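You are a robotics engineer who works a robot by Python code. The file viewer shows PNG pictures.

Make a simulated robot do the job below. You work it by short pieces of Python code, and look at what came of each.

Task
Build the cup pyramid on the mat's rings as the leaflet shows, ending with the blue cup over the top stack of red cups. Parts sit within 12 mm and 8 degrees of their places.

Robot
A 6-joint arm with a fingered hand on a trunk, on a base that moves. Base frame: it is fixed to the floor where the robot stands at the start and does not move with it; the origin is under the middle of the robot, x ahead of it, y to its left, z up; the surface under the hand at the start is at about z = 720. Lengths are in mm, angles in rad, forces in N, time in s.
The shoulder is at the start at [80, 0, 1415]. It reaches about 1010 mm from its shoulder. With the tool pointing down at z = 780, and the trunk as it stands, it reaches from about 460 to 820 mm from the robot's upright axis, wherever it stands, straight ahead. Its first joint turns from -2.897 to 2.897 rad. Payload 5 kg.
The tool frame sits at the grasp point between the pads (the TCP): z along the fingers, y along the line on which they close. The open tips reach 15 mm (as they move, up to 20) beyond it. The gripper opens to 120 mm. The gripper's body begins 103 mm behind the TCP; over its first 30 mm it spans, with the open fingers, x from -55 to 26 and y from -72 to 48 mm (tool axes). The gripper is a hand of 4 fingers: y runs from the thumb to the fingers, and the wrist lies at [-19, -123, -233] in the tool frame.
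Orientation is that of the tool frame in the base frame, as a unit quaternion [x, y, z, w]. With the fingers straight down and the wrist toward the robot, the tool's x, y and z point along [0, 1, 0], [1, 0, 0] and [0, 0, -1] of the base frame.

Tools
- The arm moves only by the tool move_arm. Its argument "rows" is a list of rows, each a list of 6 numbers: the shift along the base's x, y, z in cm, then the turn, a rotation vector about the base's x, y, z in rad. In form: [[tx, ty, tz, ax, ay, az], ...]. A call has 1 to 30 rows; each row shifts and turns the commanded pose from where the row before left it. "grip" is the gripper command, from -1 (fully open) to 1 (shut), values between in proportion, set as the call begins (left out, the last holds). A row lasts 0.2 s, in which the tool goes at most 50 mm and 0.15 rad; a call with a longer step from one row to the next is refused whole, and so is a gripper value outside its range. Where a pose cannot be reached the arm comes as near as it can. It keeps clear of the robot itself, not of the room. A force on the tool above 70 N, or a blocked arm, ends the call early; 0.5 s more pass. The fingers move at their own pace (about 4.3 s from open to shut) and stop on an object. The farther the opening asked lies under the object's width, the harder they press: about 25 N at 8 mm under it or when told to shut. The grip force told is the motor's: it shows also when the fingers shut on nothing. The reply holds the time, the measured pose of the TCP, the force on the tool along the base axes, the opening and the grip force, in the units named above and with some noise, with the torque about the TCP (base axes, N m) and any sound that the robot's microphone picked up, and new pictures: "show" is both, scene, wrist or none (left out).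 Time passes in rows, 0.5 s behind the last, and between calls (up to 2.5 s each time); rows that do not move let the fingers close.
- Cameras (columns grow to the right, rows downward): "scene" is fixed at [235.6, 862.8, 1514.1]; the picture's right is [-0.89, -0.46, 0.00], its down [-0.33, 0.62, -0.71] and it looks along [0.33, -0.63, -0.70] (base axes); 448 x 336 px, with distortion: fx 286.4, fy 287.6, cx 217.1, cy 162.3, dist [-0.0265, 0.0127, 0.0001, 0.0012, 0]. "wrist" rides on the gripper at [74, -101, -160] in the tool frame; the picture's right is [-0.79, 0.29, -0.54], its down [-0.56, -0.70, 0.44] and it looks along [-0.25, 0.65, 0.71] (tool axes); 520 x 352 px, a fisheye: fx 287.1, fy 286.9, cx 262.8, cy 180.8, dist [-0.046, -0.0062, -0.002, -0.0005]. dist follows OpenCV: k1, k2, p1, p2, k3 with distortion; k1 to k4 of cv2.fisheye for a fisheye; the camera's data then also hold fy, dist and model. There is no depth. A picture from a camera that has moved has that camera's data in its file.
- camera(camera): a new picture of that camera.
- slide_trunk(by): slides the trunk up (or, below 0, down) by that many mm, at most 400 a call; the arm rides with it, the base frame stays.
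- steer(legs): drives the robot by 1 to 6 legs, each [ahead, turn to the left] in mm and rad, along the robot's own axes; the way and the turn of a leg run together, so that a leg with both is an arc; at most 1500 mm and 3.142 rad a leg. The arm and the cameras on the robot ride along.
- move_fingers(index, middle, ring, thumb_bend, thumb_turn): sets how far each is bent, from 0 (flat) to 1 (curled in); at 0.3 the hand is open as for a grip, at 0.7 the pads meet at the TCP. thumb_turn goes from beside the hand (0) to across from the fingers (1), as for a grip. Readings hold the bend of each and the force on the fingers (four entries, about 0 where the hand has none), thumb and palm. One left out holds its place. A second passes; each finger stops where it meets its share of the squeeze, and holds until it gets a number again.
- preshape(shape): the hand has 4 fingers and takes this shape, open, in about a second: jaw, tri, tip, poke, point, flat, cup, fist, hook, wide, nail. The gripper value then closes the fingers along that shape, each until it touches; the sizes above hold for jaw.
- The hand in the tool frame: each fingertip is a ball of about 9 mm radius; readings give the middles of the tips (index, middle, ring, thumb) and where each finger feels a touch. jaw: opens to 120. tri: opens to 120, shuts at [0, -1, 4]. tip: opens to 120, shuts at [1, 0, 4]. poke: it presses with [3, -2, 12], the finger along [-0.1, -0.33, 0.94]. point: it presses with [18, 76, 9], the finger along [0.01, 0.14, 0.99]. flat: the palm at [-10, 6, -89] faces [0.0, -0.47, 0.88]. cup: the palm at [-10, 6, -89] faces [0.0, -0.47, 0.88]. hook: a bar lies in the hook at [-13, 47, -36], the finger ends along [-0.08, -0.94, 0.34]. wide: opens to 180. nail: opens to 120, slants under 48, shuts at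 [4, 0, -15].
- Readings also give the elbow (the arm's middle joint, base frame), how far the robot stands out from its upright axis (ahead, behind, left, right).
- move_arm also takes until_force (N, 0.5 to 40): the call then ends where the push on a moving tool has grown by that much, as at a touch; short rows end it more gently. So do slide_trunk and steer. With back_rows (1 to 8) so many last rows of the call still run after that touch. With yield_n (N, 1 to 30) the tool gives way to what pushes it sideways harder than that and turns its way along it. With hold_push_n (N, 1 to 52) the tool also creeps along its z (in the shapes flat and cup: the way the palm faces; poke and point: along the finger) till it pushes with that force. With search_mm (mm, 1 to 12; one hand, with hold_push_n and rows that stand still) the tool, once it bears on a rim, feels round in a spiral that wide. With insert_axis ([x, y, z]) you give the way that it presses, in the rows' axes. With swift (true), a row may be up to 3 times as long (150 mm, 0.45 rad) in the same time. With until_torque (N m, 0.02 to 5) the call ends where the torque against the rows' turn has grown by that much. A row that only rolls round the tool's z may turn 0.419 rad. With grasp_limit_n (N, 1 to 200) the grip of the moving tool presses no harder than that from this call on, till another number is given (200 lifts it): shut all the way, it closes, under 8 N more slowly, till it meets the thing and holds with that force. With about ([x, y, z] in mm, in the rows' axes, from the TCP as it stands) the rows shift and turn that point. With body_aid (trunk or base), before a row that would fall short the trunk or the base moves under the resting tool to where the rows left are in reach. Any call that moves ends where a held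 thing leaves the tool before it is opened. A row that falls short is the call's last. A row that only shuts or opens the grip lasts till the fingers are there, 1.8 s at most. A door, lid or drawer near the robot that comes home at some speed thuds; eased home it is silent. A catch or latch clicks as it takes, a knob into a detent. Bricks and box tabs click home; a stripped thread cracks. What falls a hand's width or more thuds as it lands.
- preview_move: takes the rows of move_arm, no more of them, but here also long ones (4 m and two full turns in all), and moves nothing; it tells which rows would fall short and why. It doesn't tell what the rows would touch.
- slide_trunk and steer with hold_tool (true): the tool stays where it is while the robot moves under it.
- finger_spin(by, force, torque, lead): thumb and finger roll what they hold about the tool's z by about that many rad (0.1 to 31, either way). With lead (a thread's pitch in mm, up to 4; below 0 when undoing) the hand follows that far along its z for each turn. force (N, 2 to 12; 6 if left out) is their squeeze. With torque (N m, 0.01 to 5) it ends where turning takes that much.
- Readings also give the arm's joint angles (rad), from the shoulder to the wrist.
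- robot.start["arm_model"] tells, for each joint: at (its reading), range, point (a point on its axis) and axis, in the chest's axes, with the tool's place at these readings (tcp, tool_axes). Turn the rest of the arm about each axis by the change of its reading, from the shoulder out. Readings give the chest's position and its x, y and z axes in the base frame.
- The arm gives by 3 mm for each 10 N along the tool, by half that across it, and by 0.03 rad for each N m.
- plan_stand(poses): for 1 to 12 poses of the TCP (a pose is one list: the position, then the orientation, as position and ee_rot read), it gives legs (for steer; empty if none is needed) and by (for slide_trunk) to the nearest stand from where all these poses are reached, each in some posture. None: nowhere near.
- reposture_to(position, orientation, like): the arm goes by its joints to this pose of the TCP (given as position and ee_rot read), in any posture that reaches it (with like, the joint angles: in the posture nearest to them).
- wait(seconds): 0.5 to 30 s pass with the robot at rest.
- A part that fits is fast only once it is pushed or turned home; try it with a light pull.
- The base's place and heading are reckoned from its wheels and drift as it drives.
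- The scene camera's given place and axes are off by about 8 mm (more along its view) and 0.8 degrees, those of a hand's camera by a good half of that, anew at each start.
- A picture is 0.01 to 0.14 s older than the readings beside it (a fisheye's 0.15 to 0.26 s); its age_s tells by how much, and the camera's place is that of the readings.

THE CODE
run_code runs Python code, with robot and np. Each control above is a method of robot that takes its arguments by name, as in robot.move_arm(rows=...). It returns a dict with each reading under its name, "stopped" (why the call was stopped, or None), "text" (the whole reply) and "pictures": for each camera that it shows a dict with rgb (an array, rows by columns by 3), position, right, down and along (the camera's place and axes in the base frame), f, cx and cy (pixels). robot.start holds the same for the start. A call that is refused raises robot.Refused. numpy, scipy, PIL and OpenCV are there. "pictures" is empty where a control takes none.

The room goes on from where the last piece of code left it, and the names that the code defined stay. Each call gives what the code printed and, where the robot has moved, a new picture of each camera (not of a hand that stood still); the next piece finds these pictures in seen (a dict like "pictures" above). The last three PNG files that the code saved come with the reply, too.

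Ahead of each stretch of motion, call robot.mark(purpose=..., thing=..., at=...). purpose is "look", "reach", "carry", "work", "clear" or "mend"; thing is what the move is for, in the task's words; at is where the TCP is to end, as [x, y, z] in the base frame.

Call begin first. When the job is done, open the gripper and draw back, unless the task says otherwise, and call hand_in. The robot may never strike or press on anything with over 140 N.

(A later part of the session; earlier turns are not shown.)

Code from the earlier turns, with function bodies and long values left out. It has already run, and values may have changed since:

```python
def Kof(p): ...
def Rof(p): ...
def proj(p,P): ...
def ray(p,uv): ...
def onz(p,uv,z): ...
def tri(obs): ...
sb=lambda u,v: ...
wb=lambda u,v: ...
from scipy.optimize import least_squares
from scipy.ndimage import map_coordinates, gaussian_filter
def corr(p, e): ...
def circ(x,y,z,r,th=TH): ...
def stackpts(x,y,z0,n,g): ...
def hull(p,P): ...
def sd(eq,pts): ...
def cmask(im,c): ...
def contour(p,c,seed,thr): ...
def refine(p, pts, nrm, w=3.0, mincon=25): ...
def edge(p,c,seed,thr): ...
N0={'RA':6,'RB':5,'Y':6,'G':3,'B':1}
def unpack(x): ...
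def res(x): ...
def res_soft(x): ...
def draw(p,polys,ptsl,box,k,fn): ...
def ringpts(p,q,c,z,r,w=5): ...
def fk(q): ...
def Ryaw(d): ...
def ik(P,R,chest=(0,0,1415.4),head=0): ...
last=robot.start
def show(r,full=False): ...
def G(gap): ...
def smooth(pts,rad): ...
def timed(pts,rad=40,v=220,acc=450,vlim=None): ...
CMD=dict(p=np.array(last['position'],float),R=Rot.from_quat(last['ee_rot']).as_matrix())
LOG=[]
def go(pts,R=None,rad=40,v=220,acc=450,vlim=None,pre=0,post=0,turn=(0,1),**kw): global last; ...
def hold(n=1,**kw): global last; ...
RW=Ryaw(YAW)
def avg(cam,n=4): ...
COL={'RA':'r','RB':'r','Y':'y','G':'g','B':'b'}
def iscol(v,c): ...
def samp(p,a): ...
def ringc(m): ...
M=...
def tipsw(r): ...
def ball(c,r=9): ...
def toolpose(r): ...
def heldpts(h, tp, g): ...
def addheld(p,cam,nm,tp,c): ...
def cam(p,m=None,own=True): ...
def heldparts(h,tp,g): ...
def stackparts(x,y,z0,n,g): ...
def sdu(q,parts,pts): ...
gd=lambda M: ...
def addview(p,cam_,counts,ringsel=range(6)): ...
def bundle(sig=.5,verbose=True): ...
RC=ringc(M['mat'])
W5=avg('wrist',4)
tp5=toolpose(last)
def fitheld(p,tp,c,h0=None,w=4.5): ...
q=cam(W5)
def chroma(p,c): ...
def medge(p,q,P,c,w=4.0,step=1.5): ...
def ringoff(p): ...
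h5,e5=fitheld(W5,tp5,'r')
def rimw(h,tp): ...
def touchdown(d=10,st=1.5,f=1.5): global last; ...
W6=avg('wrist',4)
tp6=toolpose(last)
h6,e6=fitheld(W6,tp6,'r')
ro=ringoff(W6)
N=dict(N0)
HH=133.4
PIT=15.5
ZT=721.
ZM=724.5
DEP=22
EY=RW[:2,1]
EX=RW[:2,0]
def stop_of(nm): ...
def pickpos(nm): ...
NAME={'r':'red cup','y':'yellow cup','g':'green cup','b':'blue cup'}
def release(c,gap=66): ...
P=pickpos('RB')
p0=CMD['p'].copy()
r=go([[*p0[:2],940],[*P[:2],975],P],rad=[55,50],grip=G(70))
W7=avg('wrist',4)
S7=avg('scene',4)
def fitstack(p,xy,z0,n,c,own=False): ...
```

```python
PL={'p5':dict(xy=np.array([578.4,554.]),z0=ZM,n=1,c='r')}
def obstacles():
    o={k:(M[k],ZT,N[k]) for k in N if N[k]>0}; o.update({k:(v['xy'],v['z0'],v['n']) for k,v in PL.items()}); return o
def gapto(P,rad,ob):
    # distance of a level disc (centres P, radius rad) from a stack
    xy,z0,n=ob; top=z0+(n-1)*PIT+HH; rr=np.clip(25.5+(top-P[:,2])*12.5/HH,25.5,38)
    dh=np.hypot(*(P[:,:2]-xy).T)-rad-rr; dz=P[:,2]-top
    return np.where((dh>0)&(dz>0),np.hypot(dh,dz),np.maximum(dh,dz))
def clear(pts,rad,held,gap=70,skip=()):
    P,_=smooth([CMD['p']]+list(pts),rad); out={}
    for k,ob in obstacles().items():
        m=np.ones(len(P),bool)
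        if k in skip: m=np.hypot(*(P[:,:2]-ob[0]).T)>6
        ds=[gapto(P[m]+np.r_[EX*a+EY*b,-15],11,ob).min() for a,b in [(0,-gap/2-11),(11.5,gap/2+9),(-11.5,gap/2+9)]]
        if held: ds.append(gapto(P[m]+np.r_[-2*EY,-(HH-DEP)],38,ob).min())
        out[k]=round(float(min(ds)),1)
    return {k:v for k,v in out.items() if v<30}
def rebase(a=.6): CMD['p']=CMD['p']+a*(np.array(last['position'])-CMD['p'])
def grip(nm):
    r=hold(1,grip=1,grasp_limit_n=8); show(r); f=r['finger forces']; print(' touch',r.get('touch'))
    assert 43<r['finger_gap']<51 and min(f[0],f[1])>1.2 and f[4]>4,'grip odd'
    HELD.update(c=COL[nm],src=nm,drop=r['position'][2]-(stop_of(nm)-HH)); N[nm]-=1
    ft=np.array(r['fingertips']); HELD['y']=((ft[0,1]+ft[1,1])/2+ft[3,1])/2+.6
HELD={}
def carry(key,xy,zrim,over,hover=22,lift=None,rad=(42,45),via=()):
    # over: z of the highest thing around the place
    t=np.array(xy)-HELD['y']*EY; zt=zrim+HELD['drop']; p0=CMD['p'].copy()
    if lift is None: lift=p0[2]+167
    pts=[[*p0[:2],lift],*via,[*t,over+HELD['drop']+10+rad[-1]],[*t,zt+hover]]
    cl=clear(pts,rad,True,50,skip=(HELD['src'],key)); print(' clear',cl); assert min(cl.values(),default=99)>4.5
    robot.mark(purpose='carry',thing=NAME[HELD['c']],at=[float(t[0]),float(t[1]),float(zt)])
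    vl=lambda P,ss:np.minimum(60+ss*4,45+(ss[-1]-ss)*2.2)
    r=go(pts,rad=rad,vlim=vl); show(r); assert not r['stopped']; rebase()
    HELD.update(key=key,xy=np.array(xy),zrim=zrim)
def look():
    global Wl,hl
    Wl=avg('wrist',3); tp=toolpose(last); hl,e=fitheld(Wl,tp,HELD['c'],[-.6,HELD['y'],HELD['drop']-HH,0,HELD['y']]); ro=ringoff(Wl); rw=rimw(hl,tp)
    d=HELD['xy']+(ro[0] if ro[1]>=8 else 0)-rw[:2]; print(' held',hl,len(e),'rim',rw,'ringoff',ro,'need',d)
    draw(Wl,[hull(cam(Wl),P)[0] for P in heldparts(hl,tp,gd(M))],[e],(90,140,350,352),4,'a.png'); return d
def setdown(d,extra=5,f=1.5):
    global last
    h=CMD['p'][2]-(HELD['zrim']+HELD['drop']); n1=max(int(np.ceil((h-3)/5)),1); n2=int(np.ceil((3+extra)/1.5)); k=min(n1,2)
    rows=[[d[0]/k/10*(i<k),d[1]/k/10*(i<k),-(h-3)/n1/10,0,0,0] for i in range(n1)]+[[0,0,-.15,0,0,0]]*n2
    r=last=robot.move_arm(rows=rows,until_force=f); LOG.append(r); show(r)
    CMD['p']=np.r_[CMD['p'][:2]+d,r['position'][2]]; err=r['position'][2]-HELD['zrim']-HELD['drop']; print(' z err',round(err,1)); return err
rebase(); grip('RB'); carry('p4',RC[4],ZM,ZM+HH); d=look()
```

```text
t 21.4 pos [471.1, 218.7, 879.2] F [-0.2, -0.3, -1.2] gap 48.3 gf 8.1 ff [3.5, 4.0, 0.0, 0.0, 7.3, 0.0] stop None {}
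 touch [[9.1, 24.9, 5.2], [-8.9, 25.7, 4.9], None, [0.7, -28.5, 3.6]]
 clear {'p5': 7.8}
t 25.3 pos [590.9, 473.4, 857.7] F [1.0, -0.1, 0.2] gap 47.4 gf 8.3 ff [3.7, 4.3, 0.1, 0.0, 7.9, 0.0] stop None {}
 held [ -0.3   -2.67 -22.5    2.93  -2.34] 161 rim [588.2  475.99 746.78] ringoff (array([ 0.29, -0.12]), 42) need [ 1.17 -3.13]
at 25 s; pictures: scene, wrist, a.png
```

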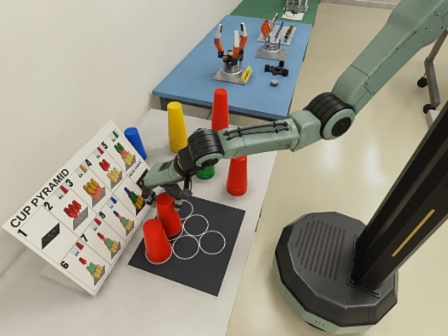

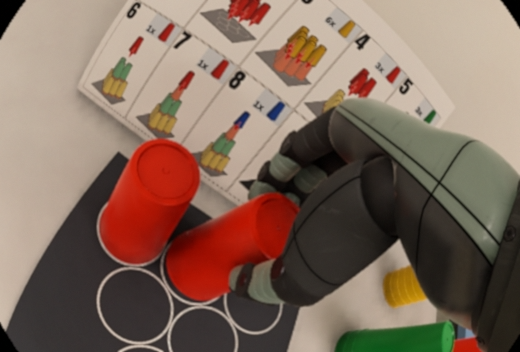

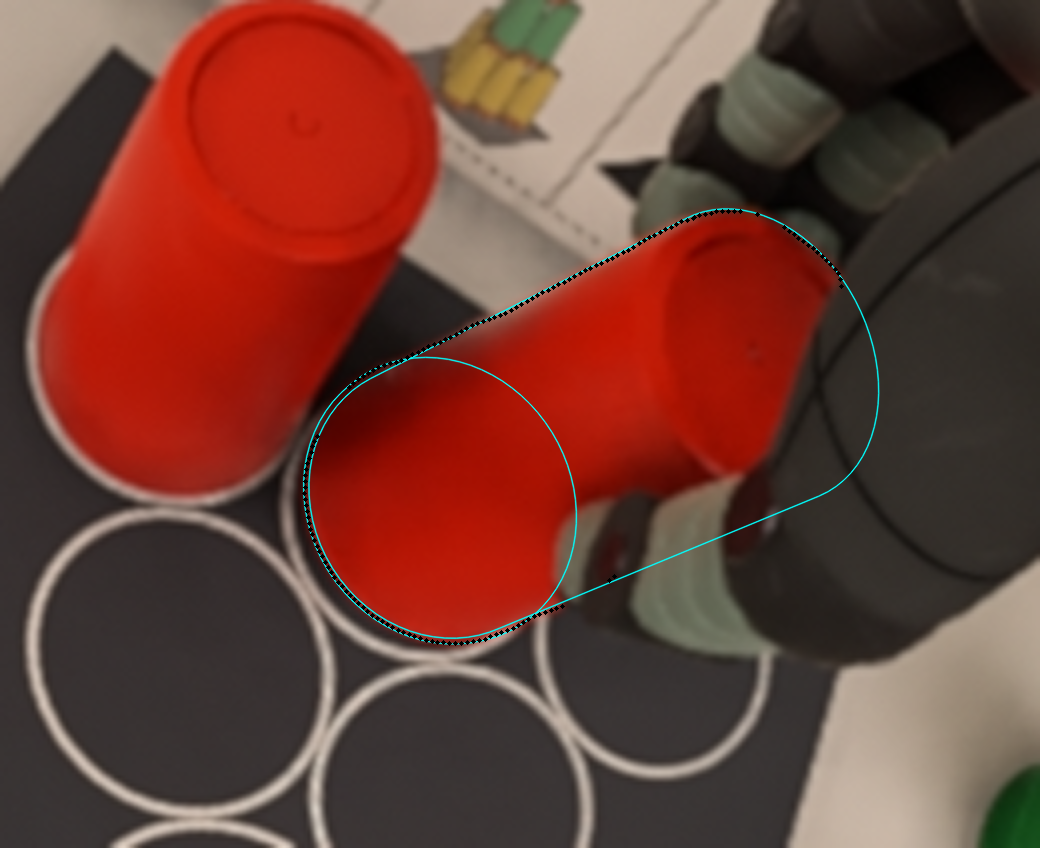

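```python
def placed():
    k=HELD['key']
    if k in PL: PL[k]['n']+=1; PL[k]['c']=HELD['c']
    else: PL[k]=dict(xy=HELD['xy'].copy(),z0=HELD['zrim'],n=1,c=HELD['c'])
def fetch(nm,up=None,top=None,gap=68,rad=(45,45),via=()):
    P=pickpos(nm); p0=CMD['p'].copy()
    pts=[[*p0[:2],p0[2]+92 if up is None else up],*via,[*P[:2],P[2]+90 if top is None else top],P]
    cl=clear(pts,rad,False,gap,skip=(nm,HELD['key'])); print(' clear',cl); assert min(cl.values(),default=99)>3
    robot.mark(purpose='reach',thing=NAME[COL[nm]],at=P.tolist())
    vl=lambda P,ss:np.minimum(60+ss*4,45+(ss[-1]-ss)*2.5)
    r=go(pts,rad=rad,vlim=vl,**({} if abs(gap-last['finger_gap'])<3 else dict(grip=G(gap)))); show(r); assert not r['stopped']; rebase()
def survey(keys=None):
    global Ss,Ws
    Ss=avg('scene',3); Ws=avg('wrist',2)
    for k in N:
        if N[k]>0: print(' ',k,N[k],(fitstack(Ss,M[k],ZT,N[k],COL[k])[0]-M[k]).round(1),end=';')
    print()
    for k,v in PL.items():
        if keys is None or k in keys:
            a=fitstack(Ss,v['xy'],v['z0']+(v['n']-1)*PIT,1,v['c']); print(' ',k,v['n'],(a[0]-v['xy']).round(1),a[1:],end=';')
    print()
err=setdown(d*.8); assert abs(err)<4
show(release('r')); placed(); fetch('RB'); survey()
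grip('RB'); carry('p3',RC[3],ZM,ZM+HH); d=look()
```

```text
t 27.5 pos [590.8, 470.6, 836.8] F [0.7, -0.6, 0.8] gap 46.4 gf 8.2 ff [3.4, 3.6, 0.1, 0.0, 7.3, 0.0] stop stopped in row 8: the force on the tool changed by as much as was asked; the commanded pose now lies on the row's line, as far along as the tool got {}
 z err 0.6
t 28.9 pos [590.9, 470.7, 836.5] F [0.8, -0.4, 0.1] gap 66.1 gf 0.0 ff [0.1, 0.1, 0.0, 0.0, 0.0, 0.0] stop None {}
 clear {}
t 31.9 pos [469.9, 218.5, 861.6] F [-0.6, 0.6, 0.5] gap 66.7 gf 0.0 ff [0.0, 0.0, 0.0, 0.1, 0.1, 0.1] stop None {}
  RA 6 [ 1.8 -3.1];  RB 3 [-1.   0.2];  Y 6 [ 1.4 -3.1];  G 3 [ 0.9 -1.2];  B 1 [ 0.1 -1.9];
  p5 1 [0.1 0.4] (63, 0.12);  p4 1 [-1.6 -3.3] (57, 0.13);
t 33.6 pos [469.9, 218.4, 862.0] F [-0.6, -0.2, -0.2] gap 47.7 gf 8.7 ff [3.5, 4.1, 0.0, 0.0, 7.4, 0.0] stop None {}
 touch [[9.2, 25.6, 5.7], [-9.3, 25.3, 5.6], None, [0.1, -29.1, 3.5]]
 clear {'p4': 7.8}
t 37.0 pos [599.9, 392.7, 858.0] F [0.9, 0.1, -1.0] gap 47.6 gf 7.8 ff [3.7, 3.9, 0.1, 0.0, 7.5, 0.1] stop None {}
 held [  0.89  -0.36 -24.6    4.05  -0.88] 152 rim [598.34 396.44 749.18] ringoff (array([0.44, 1.55]), 55) need [ 1.96 -3.05]
at 37 s; pictures: scene, wrist, a.png
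```

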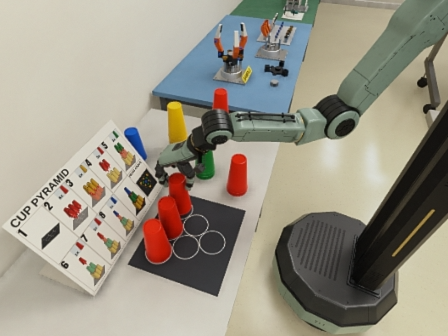

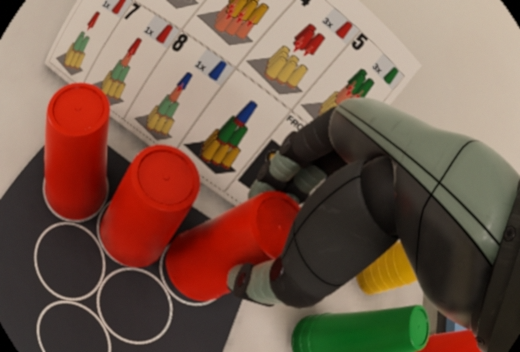

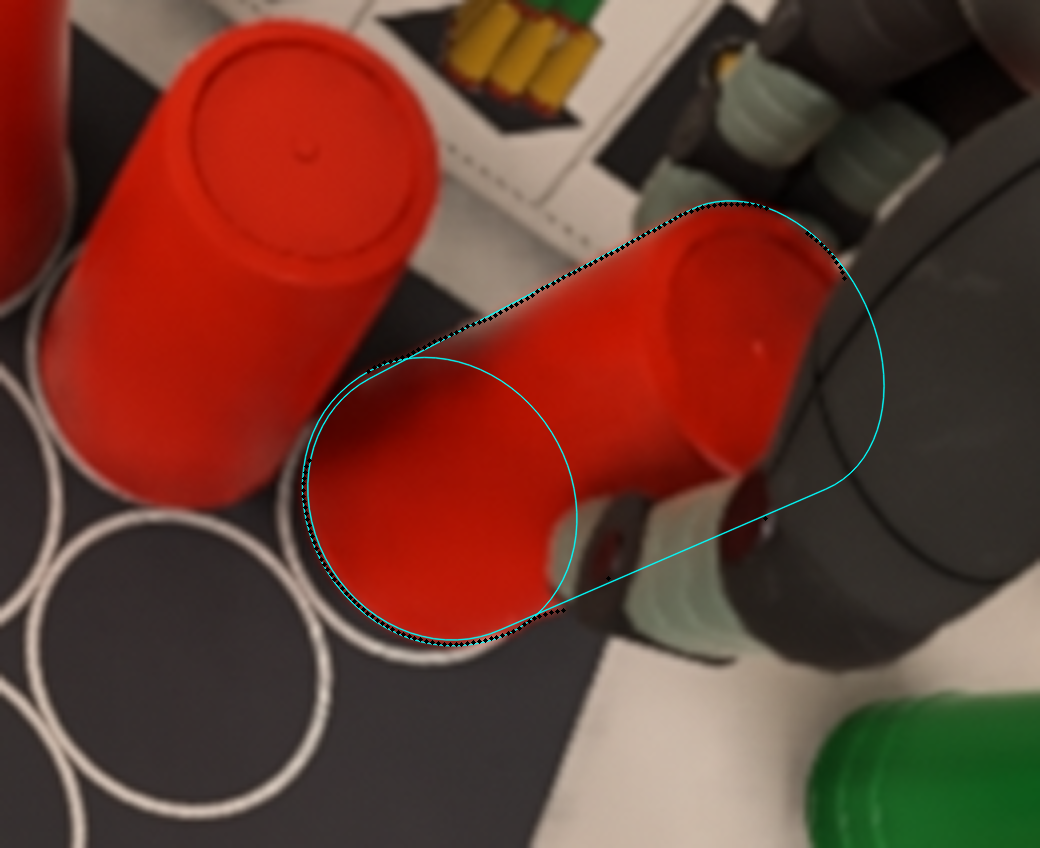

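```python
ro=ringoff(Wl)[0]
for k in ['p5','p4']:
    a=fitstack(Wl,PL[k]['xy'],ZM,1,'r'); print(k,a,a[0]-ro-RC[int(k[1])])
print('G',fitstack(Wl,M['G'],ZT,3,'g'),M['G'])
print(np.linalg.norm(a[0]-rimw(hl,toolpose(last))[:2]))
```

```text
p5 (array([577.58, 554.37]), 235, 0.45) [-1.17 -1.3 ]
p4 (array([586.44, 471.25]), 212, 0.38) [-3.08 -3.28]
G (array([606.68, 203.95]), 133, 0.3) [608.28 200.66]
75.75706760124471
at 37 s; pictures: none, as the robot has not moved
```

```python
PL['p4']['xy']=RC[4]+[-2,-3]
err=setdown(np.array([1.5,-2.])); assert abs(err)<4
show(release('r')); placed(); fetch('RB'); survey()
grip('RB'); carry('p2',RC[2]+[-1.2,-.5],ZM,ZM+HH); d=look()
```

```text
t 39.1 pos [602.2, 390.9, 834.7] F [0.6, 0.6, 0.6] gap 47.6 gf 8.2 ff [3.7, 4.0, 0.0, 0.0, 7.6, 0.0] stop stopped in row 8: the force on the tool changed by as much as was asked; the commanded pose now lies on the row's line, as far along as the tool got {}
 z err 0.2
t 40.8 pos [602.2, 390.8, 834.5] F [-0.7, 0.0, 0.3] gap 65.9 gf 0.1 ff [0.1, 0.0, 0.0, 0.1, 0.0, 0.1] stop None {}
 clear {}
t 43.7 pos [469.8, 217.7, 847.5] F [-1.4, -0.7, 0.5] gap 65.9 gf 0.0 ff [0.0, 0.0, 0.1, 0.0, 0.1, 0.0] stop None {}
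  RA 6 [ 1.4 -2.5];  RB 2 [-1.9  0.5];  Y 6 [ 1.4 -3.1];  G 3 [ 0.8 -1.3];  B 1 [ 0.1 -1.9];
  p5 1 [0.2 0.4] (62, 0.12);  p4 1 [0.6 0.2] (39, 0.13);  p3 1 [-0.   0.9] (51, 0.11);
t 45.4 pos [469.7, 217.8, 847.8] F [0.3, 0.1, -0.7] gap 47.1 gf 8.0 ff [3.1, 4.5, 0.0, 0.1, 7.9, 0.0] stop None {}
 touch [[8.3, 24.0, 4.7], [-8.6, 25.0, 5.1], None, [-0.5, -28.5, 3.8]]
 clear {'p5': 8.8, 'p4': 8.1}
t 49.3 pos [515.9, 505.5, 856.5] F [0.2, 0.0, 0.3] gap 47.0 gf 8.0 ff [3.3, 4.4, 0.0, 0.0, 7.9, 0.1] stop None {}
 held [  0.68  -1.22 -22.46   2.33  -2.49] 128 rim [513.13 507.49 745.54] ringoff (array([1.43, 1.82]), 24) need [ 0.53 -1.94]
at 49 s; pictures: scene, wrist, a.png
```

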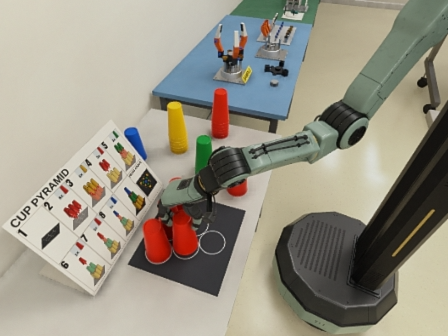

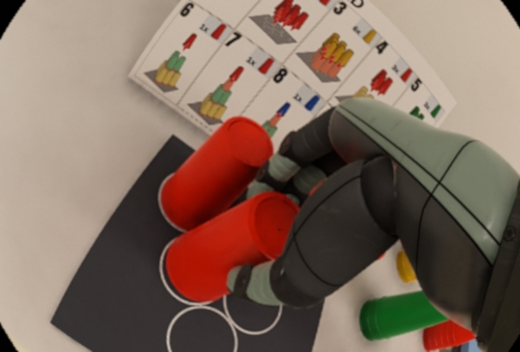

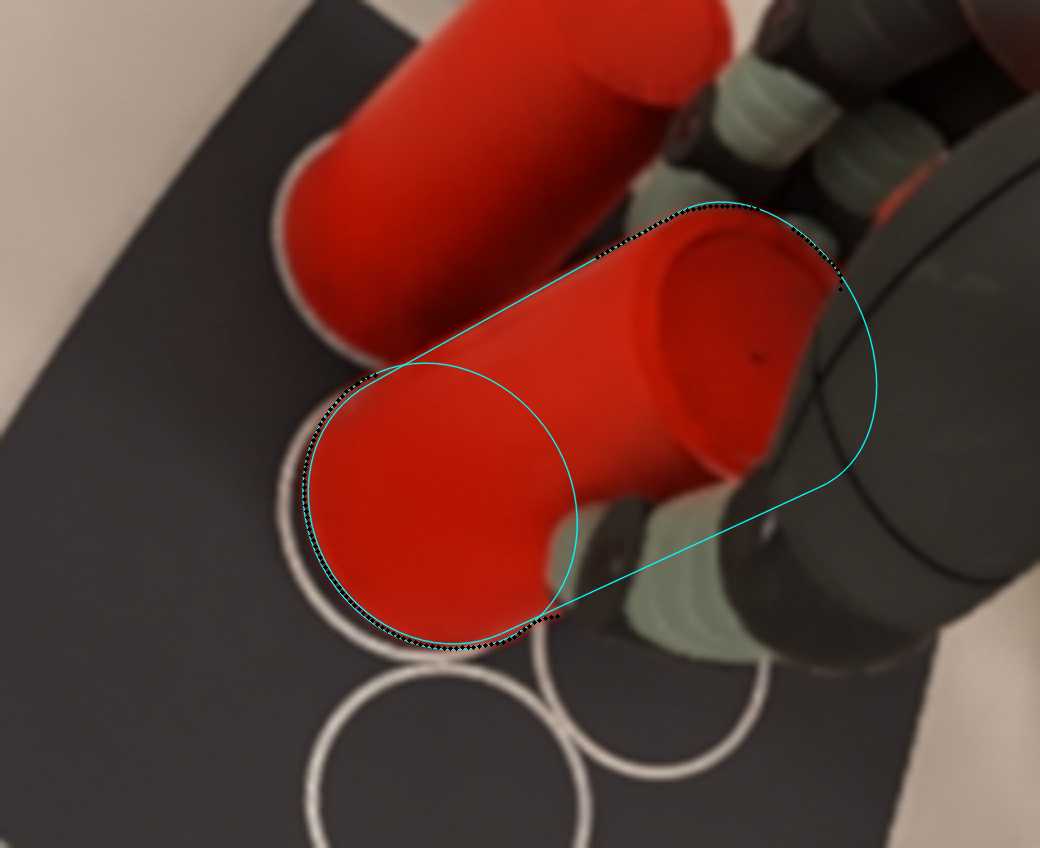

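```python
def look(useoff=True):
    global Wl,hl,ro
    Wl=avg('wrist',3); tp=toolpose(last); hl,e=fitheld(Wl,tp,HELD['c'],[0,HELD['y'],HELD['drop']-HH,1,HELD['y']]); ro=ringoff(Wl); rw=rimw(hl,tp)
    ga=tp[0]+tp[1]@np.r_[hl[:2],4.5]; off=ro[0] if ro[1]>=8 and useoff else np.array([.7,.8])
    d=HELD['xy']+off-(.75*ga[:2]+.25*rw[:2]); print(' held',hl,len(e),'rim',rw,'ringoff',ro,'need',d)
    draw(Wl,[hull(cam(Wl),P)[0] for P in heldparts(hl,tp,gd(M))],[e],(90,140,350,352),3,'a.png'); return d
err=setdown(np.array([-.6,-.8])); assert abs(err)<4
show(release('r',64)); placed(); fetch('RB',gap=64); survey()
grip('RB'); carry('p1',RC[1]+[-1.3,-1.],ZM,ZM+HH-40,lift=CMD['p'][2]+70); d=look()
```

```text
t 51.7 pos [515.3, 504.4, 834.4] F [0.5, -0.2, 0.1] gap 47.0 gf 8.2 ff [3.5, 4.5, 0.0, 0.1, 8.0, 0.1] stop stopped in row 10: the force on the tool changed by as much as was asked; the commanded pose now lies on the row's line, as far along as the tool got {}
 z err -1.4
t 53.2 pos [515.3, 504.2, 834.2] F [0.1, 0.9, 0.5] gap 64.0 gf 0.0 ff [0.1, 0.1, 0.0, 0.1, 0.0, 0.1] stop None {}
 clear {'p5': 1.1, 'p4': 1.3}
Traceback (most recent call last):
  File "code20", line 9, in <module>
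    show(release('r',64)); placed(); fetch('RB',gap=64); survey()
                                     ~~~~~^^^^^^^^^^^^^
  File "code17", line 9, in fetch
    cl=clear(pts,rad,False,gap,skip=(nm,HELD['key'])); print(' clear',cl); assert min(cl.values(),default=99)>3
                                                                                  ^^^^^^^^^^^^^^^^^^^^^^^^^^^^^
AssertionError
at 53 s; pictures: scene, wrist
```

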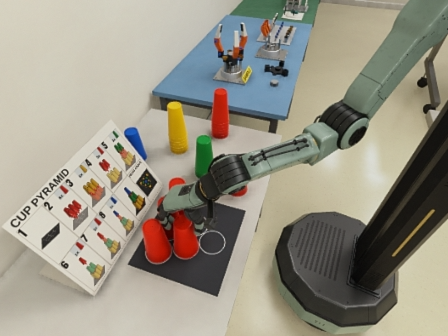

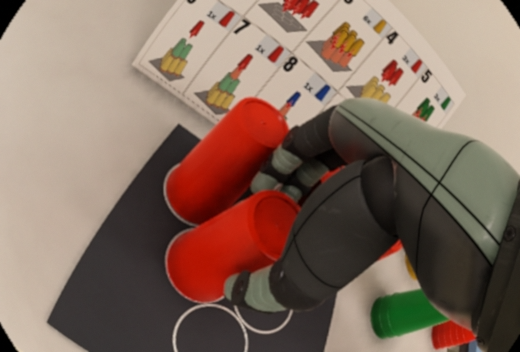

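```python
def fetch(nm,up=None,top=None,gap=64,rad=(45,45),via=()):
    P=pickpos(nm); p0=CMD['p'].copy()
    pts=[[*p0[:2],p0[2]+92 if up is None else up],*via,[*P[:2],P[2]+92 if top is None else top],P]
    cl=clear(pts,rad,False,gap,skip=(nm,HELD['key'])); c0=clear([p0+[0,0,3]],[],False,gap); print(' clear',cl)
    assert all(v>min(8,c0.get(k,99)-.2) for k,v in cl.items())
    robot.mark(purpose='reach',thing=NAME[COL[nm]],at=P.tolist())
    vl=lambda P,ss:np.minimum(50+ss*3,45+(ss[-1]-ss)*2.5)
    r=go(pts,rad=rad,vlim=vl,**({} if abs(gap-last['finger_gap'])<3 else dict(grip=G(gap)))); show(r); assert not r['stopped']; rebase()
M['RB']=M['RB']+[-1,0]
fetch('RB'); survey()
grip('RB'); carry('p1',RC[1]+[-1.3,-1.],ZM,ZM+85,lift=CMD['p'][2]+110,rad=(80,45)); d=look()
```

```text
clear {'p5': 1.1, 'p4': 1.3}
t 56.4 pos [469.5, 218.0, 831.4] F [-0.6, 0.2, -0.7] gap 64.1 gf 0.0 ff [0.1, 0.0, 0.1, 0.1, 0.0, 0.0] stop None {}
  RA 6 [ 1.  -1.9];  RB 1 [-1.5  0.5];  Y 6 [ 1.3 -3.1];  G 3 [ 0.8 -1.4];  B 1 [ 0.1 -1.9];
  p5 1 [0.3 0.5] (55, 0.14);  p4 1 [1.2 0.1] (20, 0.04);  p3 1 [0.  0.7] (46, 0.11);  p2 1 [-1.8  1.2] (47, 0.13);
t 57.9 pos [469.4, 217.9, 831.7] F [-0.7, 0.8, -0.5] gap 48.4 gf 8.3 ff [2.7, 4.0, 0.1, 0.0, 7.3, 0.1] stop None {}
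 touch [[8.2, 26.4, 5.0], [-8.0, 25.2, 4.8], None, [1.6, -27.8, 3.1]]
 clear {'p4': 6.3, 'p3': 8.9, 'p2': 8.3}
t 60.9 pos [523.4, 421.6, 858.6] F [0.1, 0.6, -0.2] gap 48.9 gf 7.9 ff [2.9, 5.0, 0.1, 0.1, 7.5, 0.0] stop None {}
 held [  0.91  -0.72 -21.27   5.54  -2.65] 117 rim [519.9  426.57 746.45] ringoff (array([-0.25,  1.53]), 22) need [0.76 0.17]
at 61 s; pictures: scene, wrist, a.png
```

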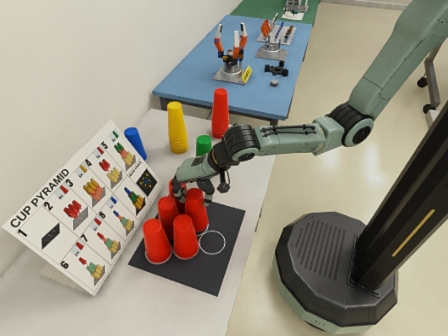

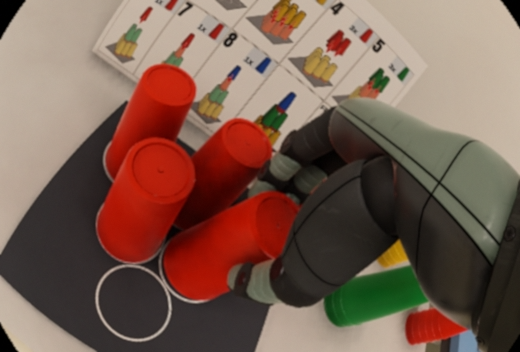

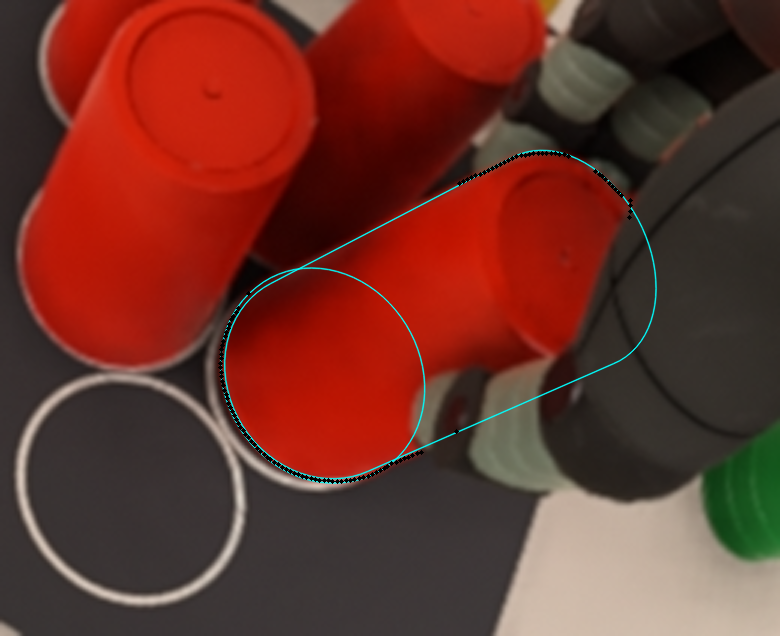

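```python
def fetch(nm,up=None,top=None,gap=64,rad=(45,45),via=(),short=0):
    P=pickpos(nm); p0=CMD['p'].copy()
    pts=[[*p0[:2],p0[2]+92 if up is None else up],*via,[*P[:2],P[2]+92 if top is None else top],P+[0,0,short]]
    cl=clear(pts,rad,False,gap,skip=(nm,HELD['key'])); c0=clear([p0+[0,0,3]],[],False,gap); print(' clear',cl)
    assert all(v>min(8,c0.get(k,99)-.2) for k,v in cl.items())
    robot.mark(purpose='reach',thing=NAME[COL[nm]],at=P.tolist())
    vl=lambda P,ss:np.minimum(50+ss*3,45+(ss[-1]-ss+short)*2.5)
    r=go(pts,rad=rad,vlim=vl,**({} if abs(gap-last['finger_gap'])<3 else dict(grip=G(gap)))); show(r); assert not r['stopped']; rebase()
def seestack(nm):
    global Wk
    Wk=avg('wrist',3); a=fitstack(Wk,M[nm],ZT,N[nm],COL[nm]); print(nm,a,M[nm])
    q=cam(Wk); draw(Wk,[hull(q,P)[0] for P in stackparts(*a[0],ZT,N[nm],gd(M))],[],(90,140,350,352),3,'a.png'); return a[0]
PL['p2']['xy']=RC[2]+[-2,.3]; PL['p4']['xy']=RC[4]+[-1.5,-3]
err=setdown(np.array([.3,-.2])); assert abs(err)<4
show(release('r',63)); placed(); fetch('RA',gap=63,up=945,top=1010,rad=(55,50),short=50); survey(); a=seestack('RA')
```

```text
t 63.0 pos [523.5, 421.4, 835.6] F [0.3, 0.0, 0.9] gap 47.9 gf 7.9 ff [3.2, 5.1, 0.0, 0.1, 7.6, 0.1] stop stopped in row 8: the force on the tool changed by as much as was asked; the commanded pose now lies on the row's line, as far along as the tool got {}
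 z err 0.4
t 64.5 pos [523.5, 421.4, 835.4] F [-0.4, -0.1, 0.7] gap 63.0 gf 0.1 ff [0.2, 0.0, 0.0, 0.0, 0.0, 0.1] stop None {}
 clear {'p4': 0.2, 'p3': 1.7}
t 68.3 pos [662.7, -39.5, 960.4] F [0.0, -1.1, 0.0] gap 63.2 gf 0.0 ff [0.1, 0.1, 0.1, 0.0, 0.1, 0.0] stop None {}
  RA 6 [ 0.9 -1.5];  Y 6 [ 1.3 -2.9];  G 3 [ 0.7 -1.5];  B 1 [-0.  -1.8];
  p5 1 [0.3 0.5] (55, 0.14);  p4 1 [0.8 0. ] (20, 0.03);  p3 1 [0.6 1. ] (31, 0.04);  p2 1 [-0.9  0.7] (30, 0.09);  p1 1 [-3.2 -0.6] (41, 0.11);
RA (array([662.48, -40.34]), 199, 0.32) [660.6 -39.7]
at 68 s; pictures: scene, wrist, a.png
```

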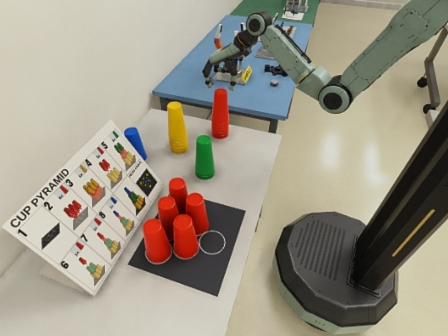

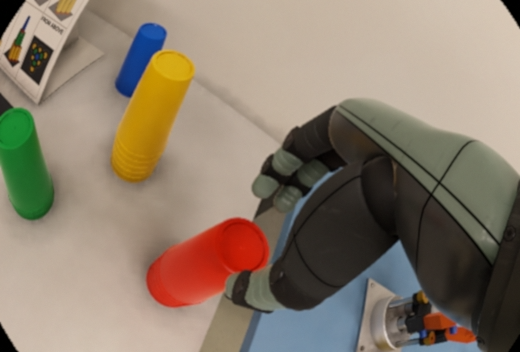

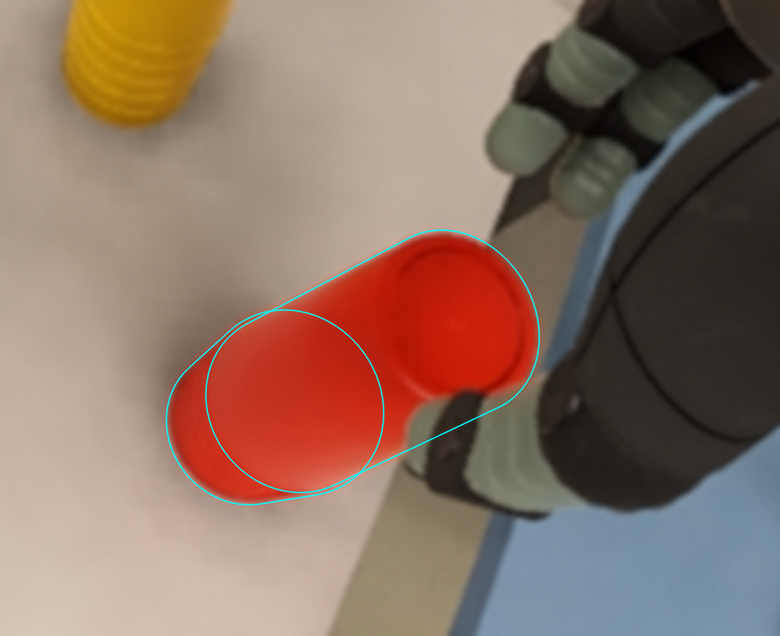

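```python
print('Y',fitstack(Wk,M['Y'],ZT,6,'y'),M['Y'])
M['RA']=np.array([662.2,-40.5])
def descend(nm):
    r=go([pickpos(nm)],v=110,acc=300); show(r); assert not r['stopped']; rebase()
descend('RA'); grip('RA'); carry('p0',RC[0]+[-2.,.3],ZM,ZM+HH); d=look()
for k in ['p2','p1','p5']: print(k,fitstack(Wl,PL[k]['xy'],ZM,1,'r'),RC[int(k[1])])
```

```text
Y (array([773.21, 124.08]), 227, 0.36) [771.29 125.08]
t 69.5 pos [661.5, -41.7, 910.6] F [-1.0, 0.0, 0.5] gap 63.2 gf 0.0 ff [0.0, 0.0, 0.0, 0.0, 0.0, 0.0] stop None {}
t 71.0 pos [661.6, -41.8, 910.8] F [-0.4, -0.1, 0.3] gap 48.4 gf 8.2 ff [3.4, 3.9, 0.0, 0.0, 7.0, 0.0] stop None {}
 touch [[7.9, 25.2, 4.4], [-9.1, 26.3, 4.8], None, [-0.5, -28.3, 4.1]]
 clear {'p2': 8.8, 'p1': 10.2}
t 76.1 pos [447.0, 456.0, 858.5] F [0.1, 0.4, 0.5] gap 48.4 gf 8.1 ff [3.8, 4.1, 0.0, 0.0, 7.7, 0.1] stop None {}
 held [ -0.03  -1.61 -23.9    0.79  -1.65] 119 rim [444.9  457.15 749.  ] ringoff (array([0., 0.]), 0) need [ 1.97 -0.69]
p2 (array([510.32, 505.  ]), 105, 0.2) [513.43 504.23]
p1 (array([529.58, 420.48]), 59, 1.32) [524.2  423.09]
p5 (array([576.53, 553.73]), 145, 0.26) [578.31 554.13]
at 76 s; pictures: scene, wrist, a.png
```

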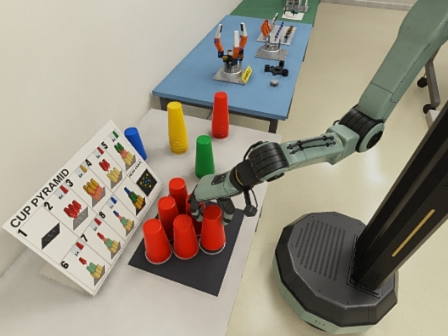

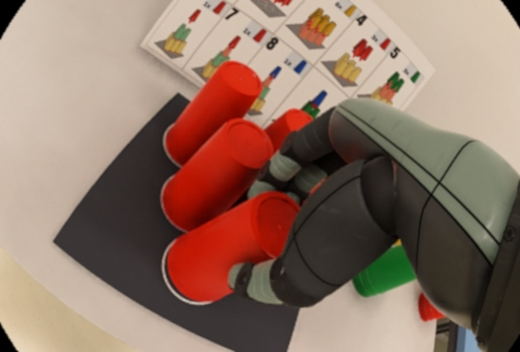

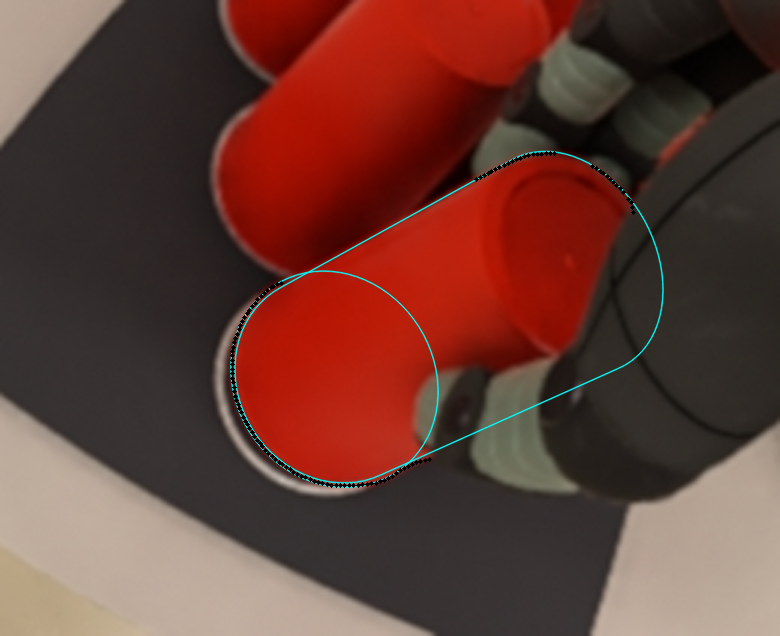

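```python
M['Y']=np.array([773.,124.2]); PL['p1']['xy']=RC[1]+[-3,-1.3]
err=setdown(np.array([1.3,-.8])); assert abs(err)<4
show(release('r',63)); placed(); fetch('Y',gap=63,up=940,top=1005,rad=(55,50)); survey(); a=seestack('Y')
q=cam(Ss)
draw(Ss,[proj(q,circ(*v['xy'],v['z0']+HH,25.5)) for v in PL.values()],[],(125,160,250,280),9,'b.png')
draw(Ss,[],[],(125,160,250,280),9,'c.png')
```

```text
t 78.3 pos [449.1, 455.1, 836.0] F [0.5, 0.1, 0.4] gap 48.5 gf 8.0 ff [3.9, 4.2, 0.0, 0.1, 7.7, 0.1] stop stopped in row 9: the force on the tool changed by as much as was asked; the commanded pose now lies on the row's line, as far along as the tool got {}
 z err -0.8
t 79.8 pos [449.1, 455.0, 835.8] F [-0.1, 0.6, 1.2] gap 62.7 gf 0.1 ff [0.1, 0.0, 0.0, 0.0, 0.0, 0.0] stop None {}
 clear {'p2': 1.1, 'p1': 1.2}
t 83.8 pos [773.8, 124.0, 909.4] F [0.8, -0.2, -0.8] gap 63.2 gf 0.3 ff [0.0, 0.0, 0.0, 0.0, 0.0, 0.0] stop None {}
  RA 5 [-1.1 -1.1];  Y 6 [-1.2 -1.1];  G 3 [ 0.6 -1.2];  B 1 [-0.1 -1.3];
  p5 1 [0.3 0.5] (55, 0.14);  p4 1 [ 0.9 -0. ] (20, 0.04);  p3 1 [0.6 1. ] (31, 0.04);  p2 1 [-0.6  1. ] (22, 0.05);  p1 1 [-0.7 -0.1] (20, 0.11);  p0 1 [-1.5 -0.3] (49, 0.13);
Y (array([772.13, 124.38]), 190, 0.21) [773.  124.2]
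at 84 s; pictures: scene, wrist, a.png, b.png, c.png
```

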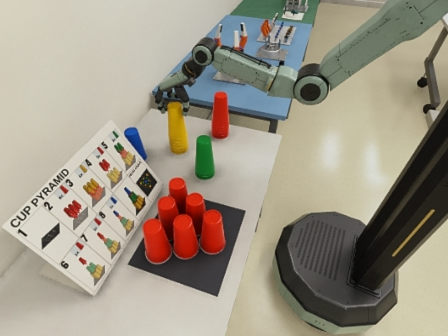

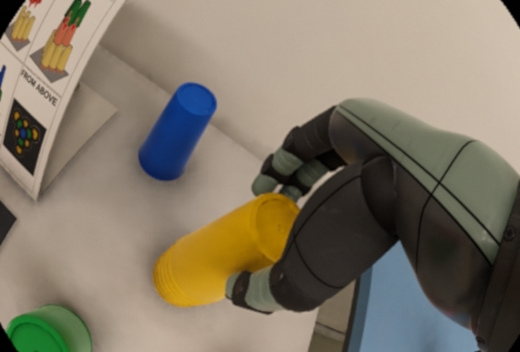

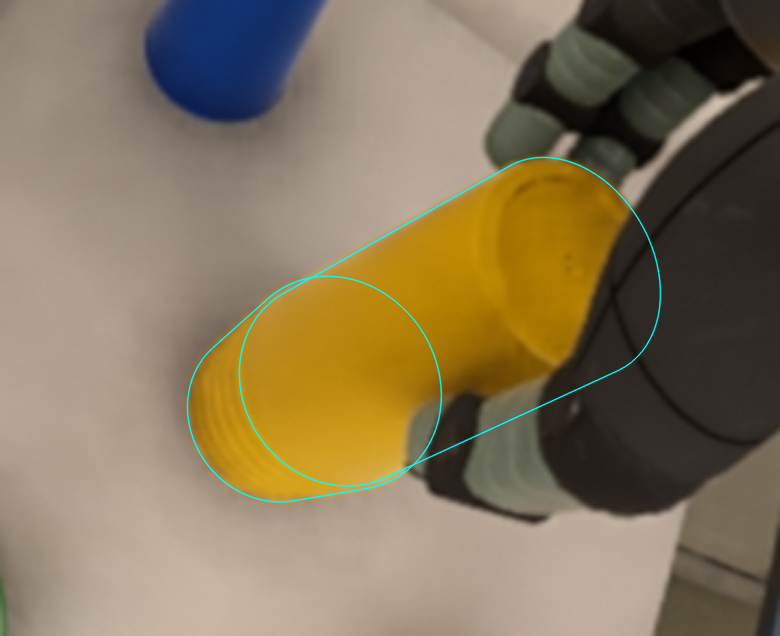

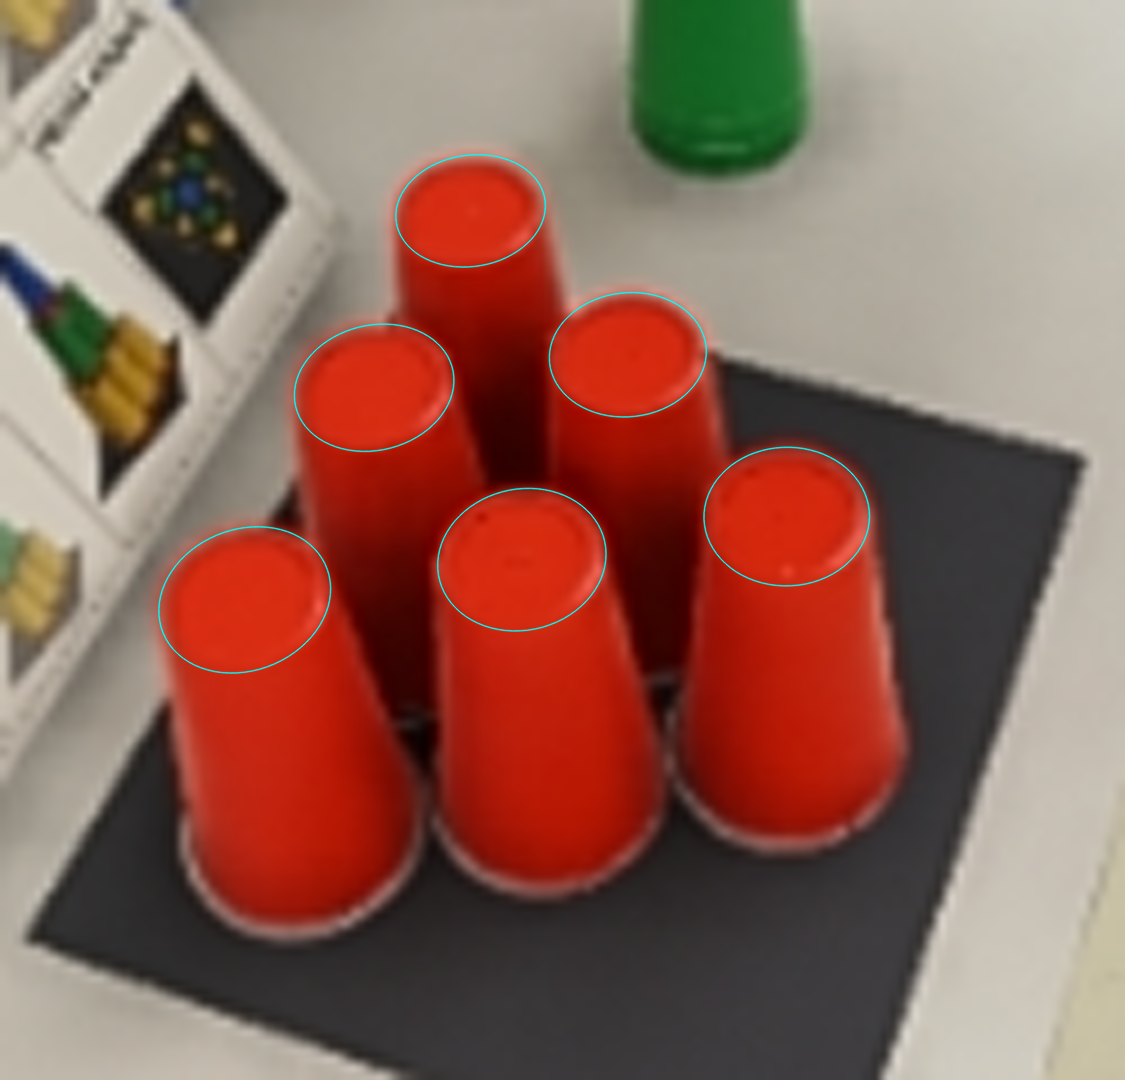

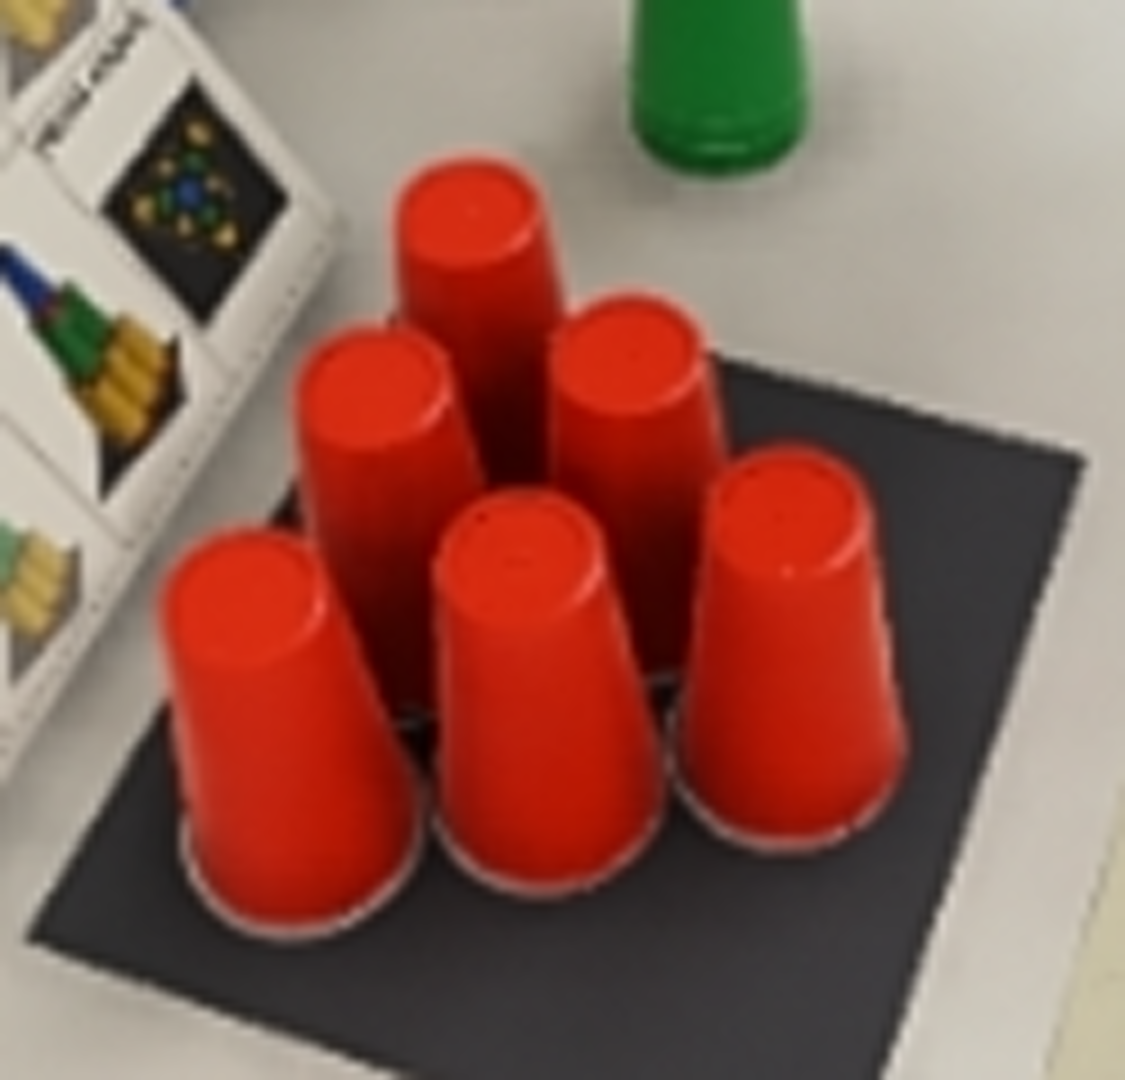

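```python
for k,dd in dict(p5=[.3,.3],p4=[.5,0],p3=[.4,.5],p2=[0,.3],p1=[-.5,-.3],p0=[-.8,-.3]).items(): PL[k]['xy']=PL[k]['xy']+dd
M['Y']=np.array([772.3,124.2]); M['RA']=np.array([661.3,-41.3])
def carry(key,xy,zrim,over,hover=22,lift=None,rad=(42,45),via=(),apex=None,minc=4.5):
    t=np.array(xy)-HELD['y']*EY; zt=zrim+HELD['drop']; p0=CMD['p'].copy()
    if lift is None: lift=p0[2]+167
    pts=[[*p0[:2],lift],*via,[*t,over+HELD['drop']+10+rad[-1] if apex is None else apex],[*t,zt+hover]]
    cl=clear(pts,rad,True,50,skip=(HELD['src'],key)); print(' clear',cl); assert min(cl.values(),default=99)>minc
    robot.mark(purpose='carry',thing=NAME[HELD['c']],at=[float(t[0]),float(t[1]),float(zt)])
    vl=lambda P,ss:np.minimum(60+ss*4,50+(ss[-1]-ss)*2.5)
    r=go(pts,rad=rad,vlim=vl); show(r); assert not r['stopped']; rebase()
    HELD.update(key=key,xy=np.array(xy),zrim=zrim)
def over(key,**kw):
    v=PL[key]; zr=v['z0']+v['n']*PIT; top=zr-PIT+HH
    carry(key,v['xy'],zr,top+8,hover=HH-PIT+8,**{'rad':(42,35),**kw}); return look(False)
def nest(d,press=0.):
    t=CMD['p'][:2]+d; z=HELD['zrim']+HELD['drop']-press
    r=go([[*t,CMD['p'][2]-25],[*t,z]],rad=12,v=130,vlim=lambda P,ss:10+(ss[-1]-ss)*3); show(r); assert not r['stopped']; return r
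grip('Y'); d=over('p5'); print(fitstack(Wl,PL['p5']['xy'],ZM,1,'r'),PL['p5']['xy'])
```

```text
t 85.5 pos [773.7, 124.1, 909.9] F [0.0, 0.4, 0.7] gap 46.7 gf 8.1 ff [3.3, 3.9, 0.0, 0.0, 7.5, 0.0] stop None {}
 touch [[8.4, 22.9, 4.7], [-9.6, 25.6, 6.0], None, [0.9, -29.0, 4.2]]
 clear {'p4': 22.8, 'p2': 21.6}
t 89.6 pos [581.3, 554.7, 976.3] F [-0.5, 0.3, 0.7] gap 47.0 gf 8.2 ff [3.8, 4.0, 0.0, 0.1, 7.8, 0.1] stop None {}
 held [  0.36  -2.87 -24.23   3.4   -3.96] 169 rim [576.93 557.55 867.11] ringoff (array([-0.51,  0.68]), 1) need [ 1.36 -0.3 ]
(array([579.18, 556.75]), 60, 0.07) [578.7 554.3]
at 90 s; pictures: scene, wrist, a.png
```

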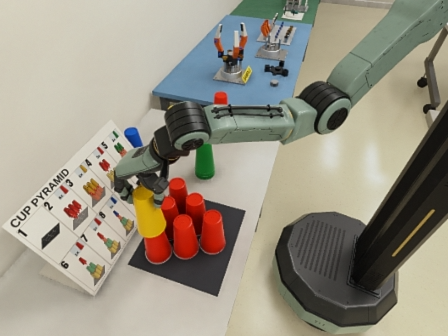

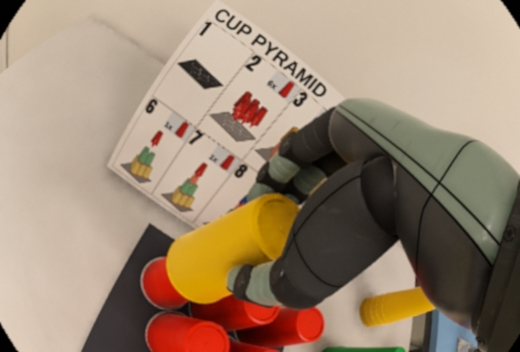

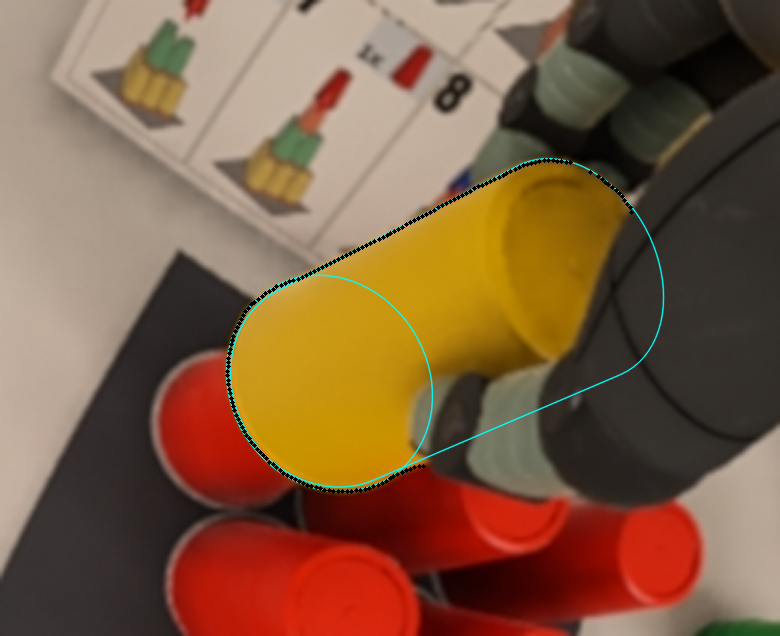

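```python
r=nest(np.array([1.,-.2])); print(CMD['p']); d=look(False)
```

```text
t 91.7 pos [582.4, 555.8, 851.3] F [0.0, -0.2, 0.8] gap 46.7 gf 8.0 ff [3.6, 4.6, 0.0, 0.0, 8.1, 0.1] stop None {}
[582.08 554.45 851.4 ]
 held [ -0.19  -2.25 -24.96   1.19  -1.8 ] 143 rim [580.31 556.58 742.84] ringoff (array([0., 0.]), 0) need [-0.82 -0.53]
at 92 s; pictures: scene, wrist, a.png
```

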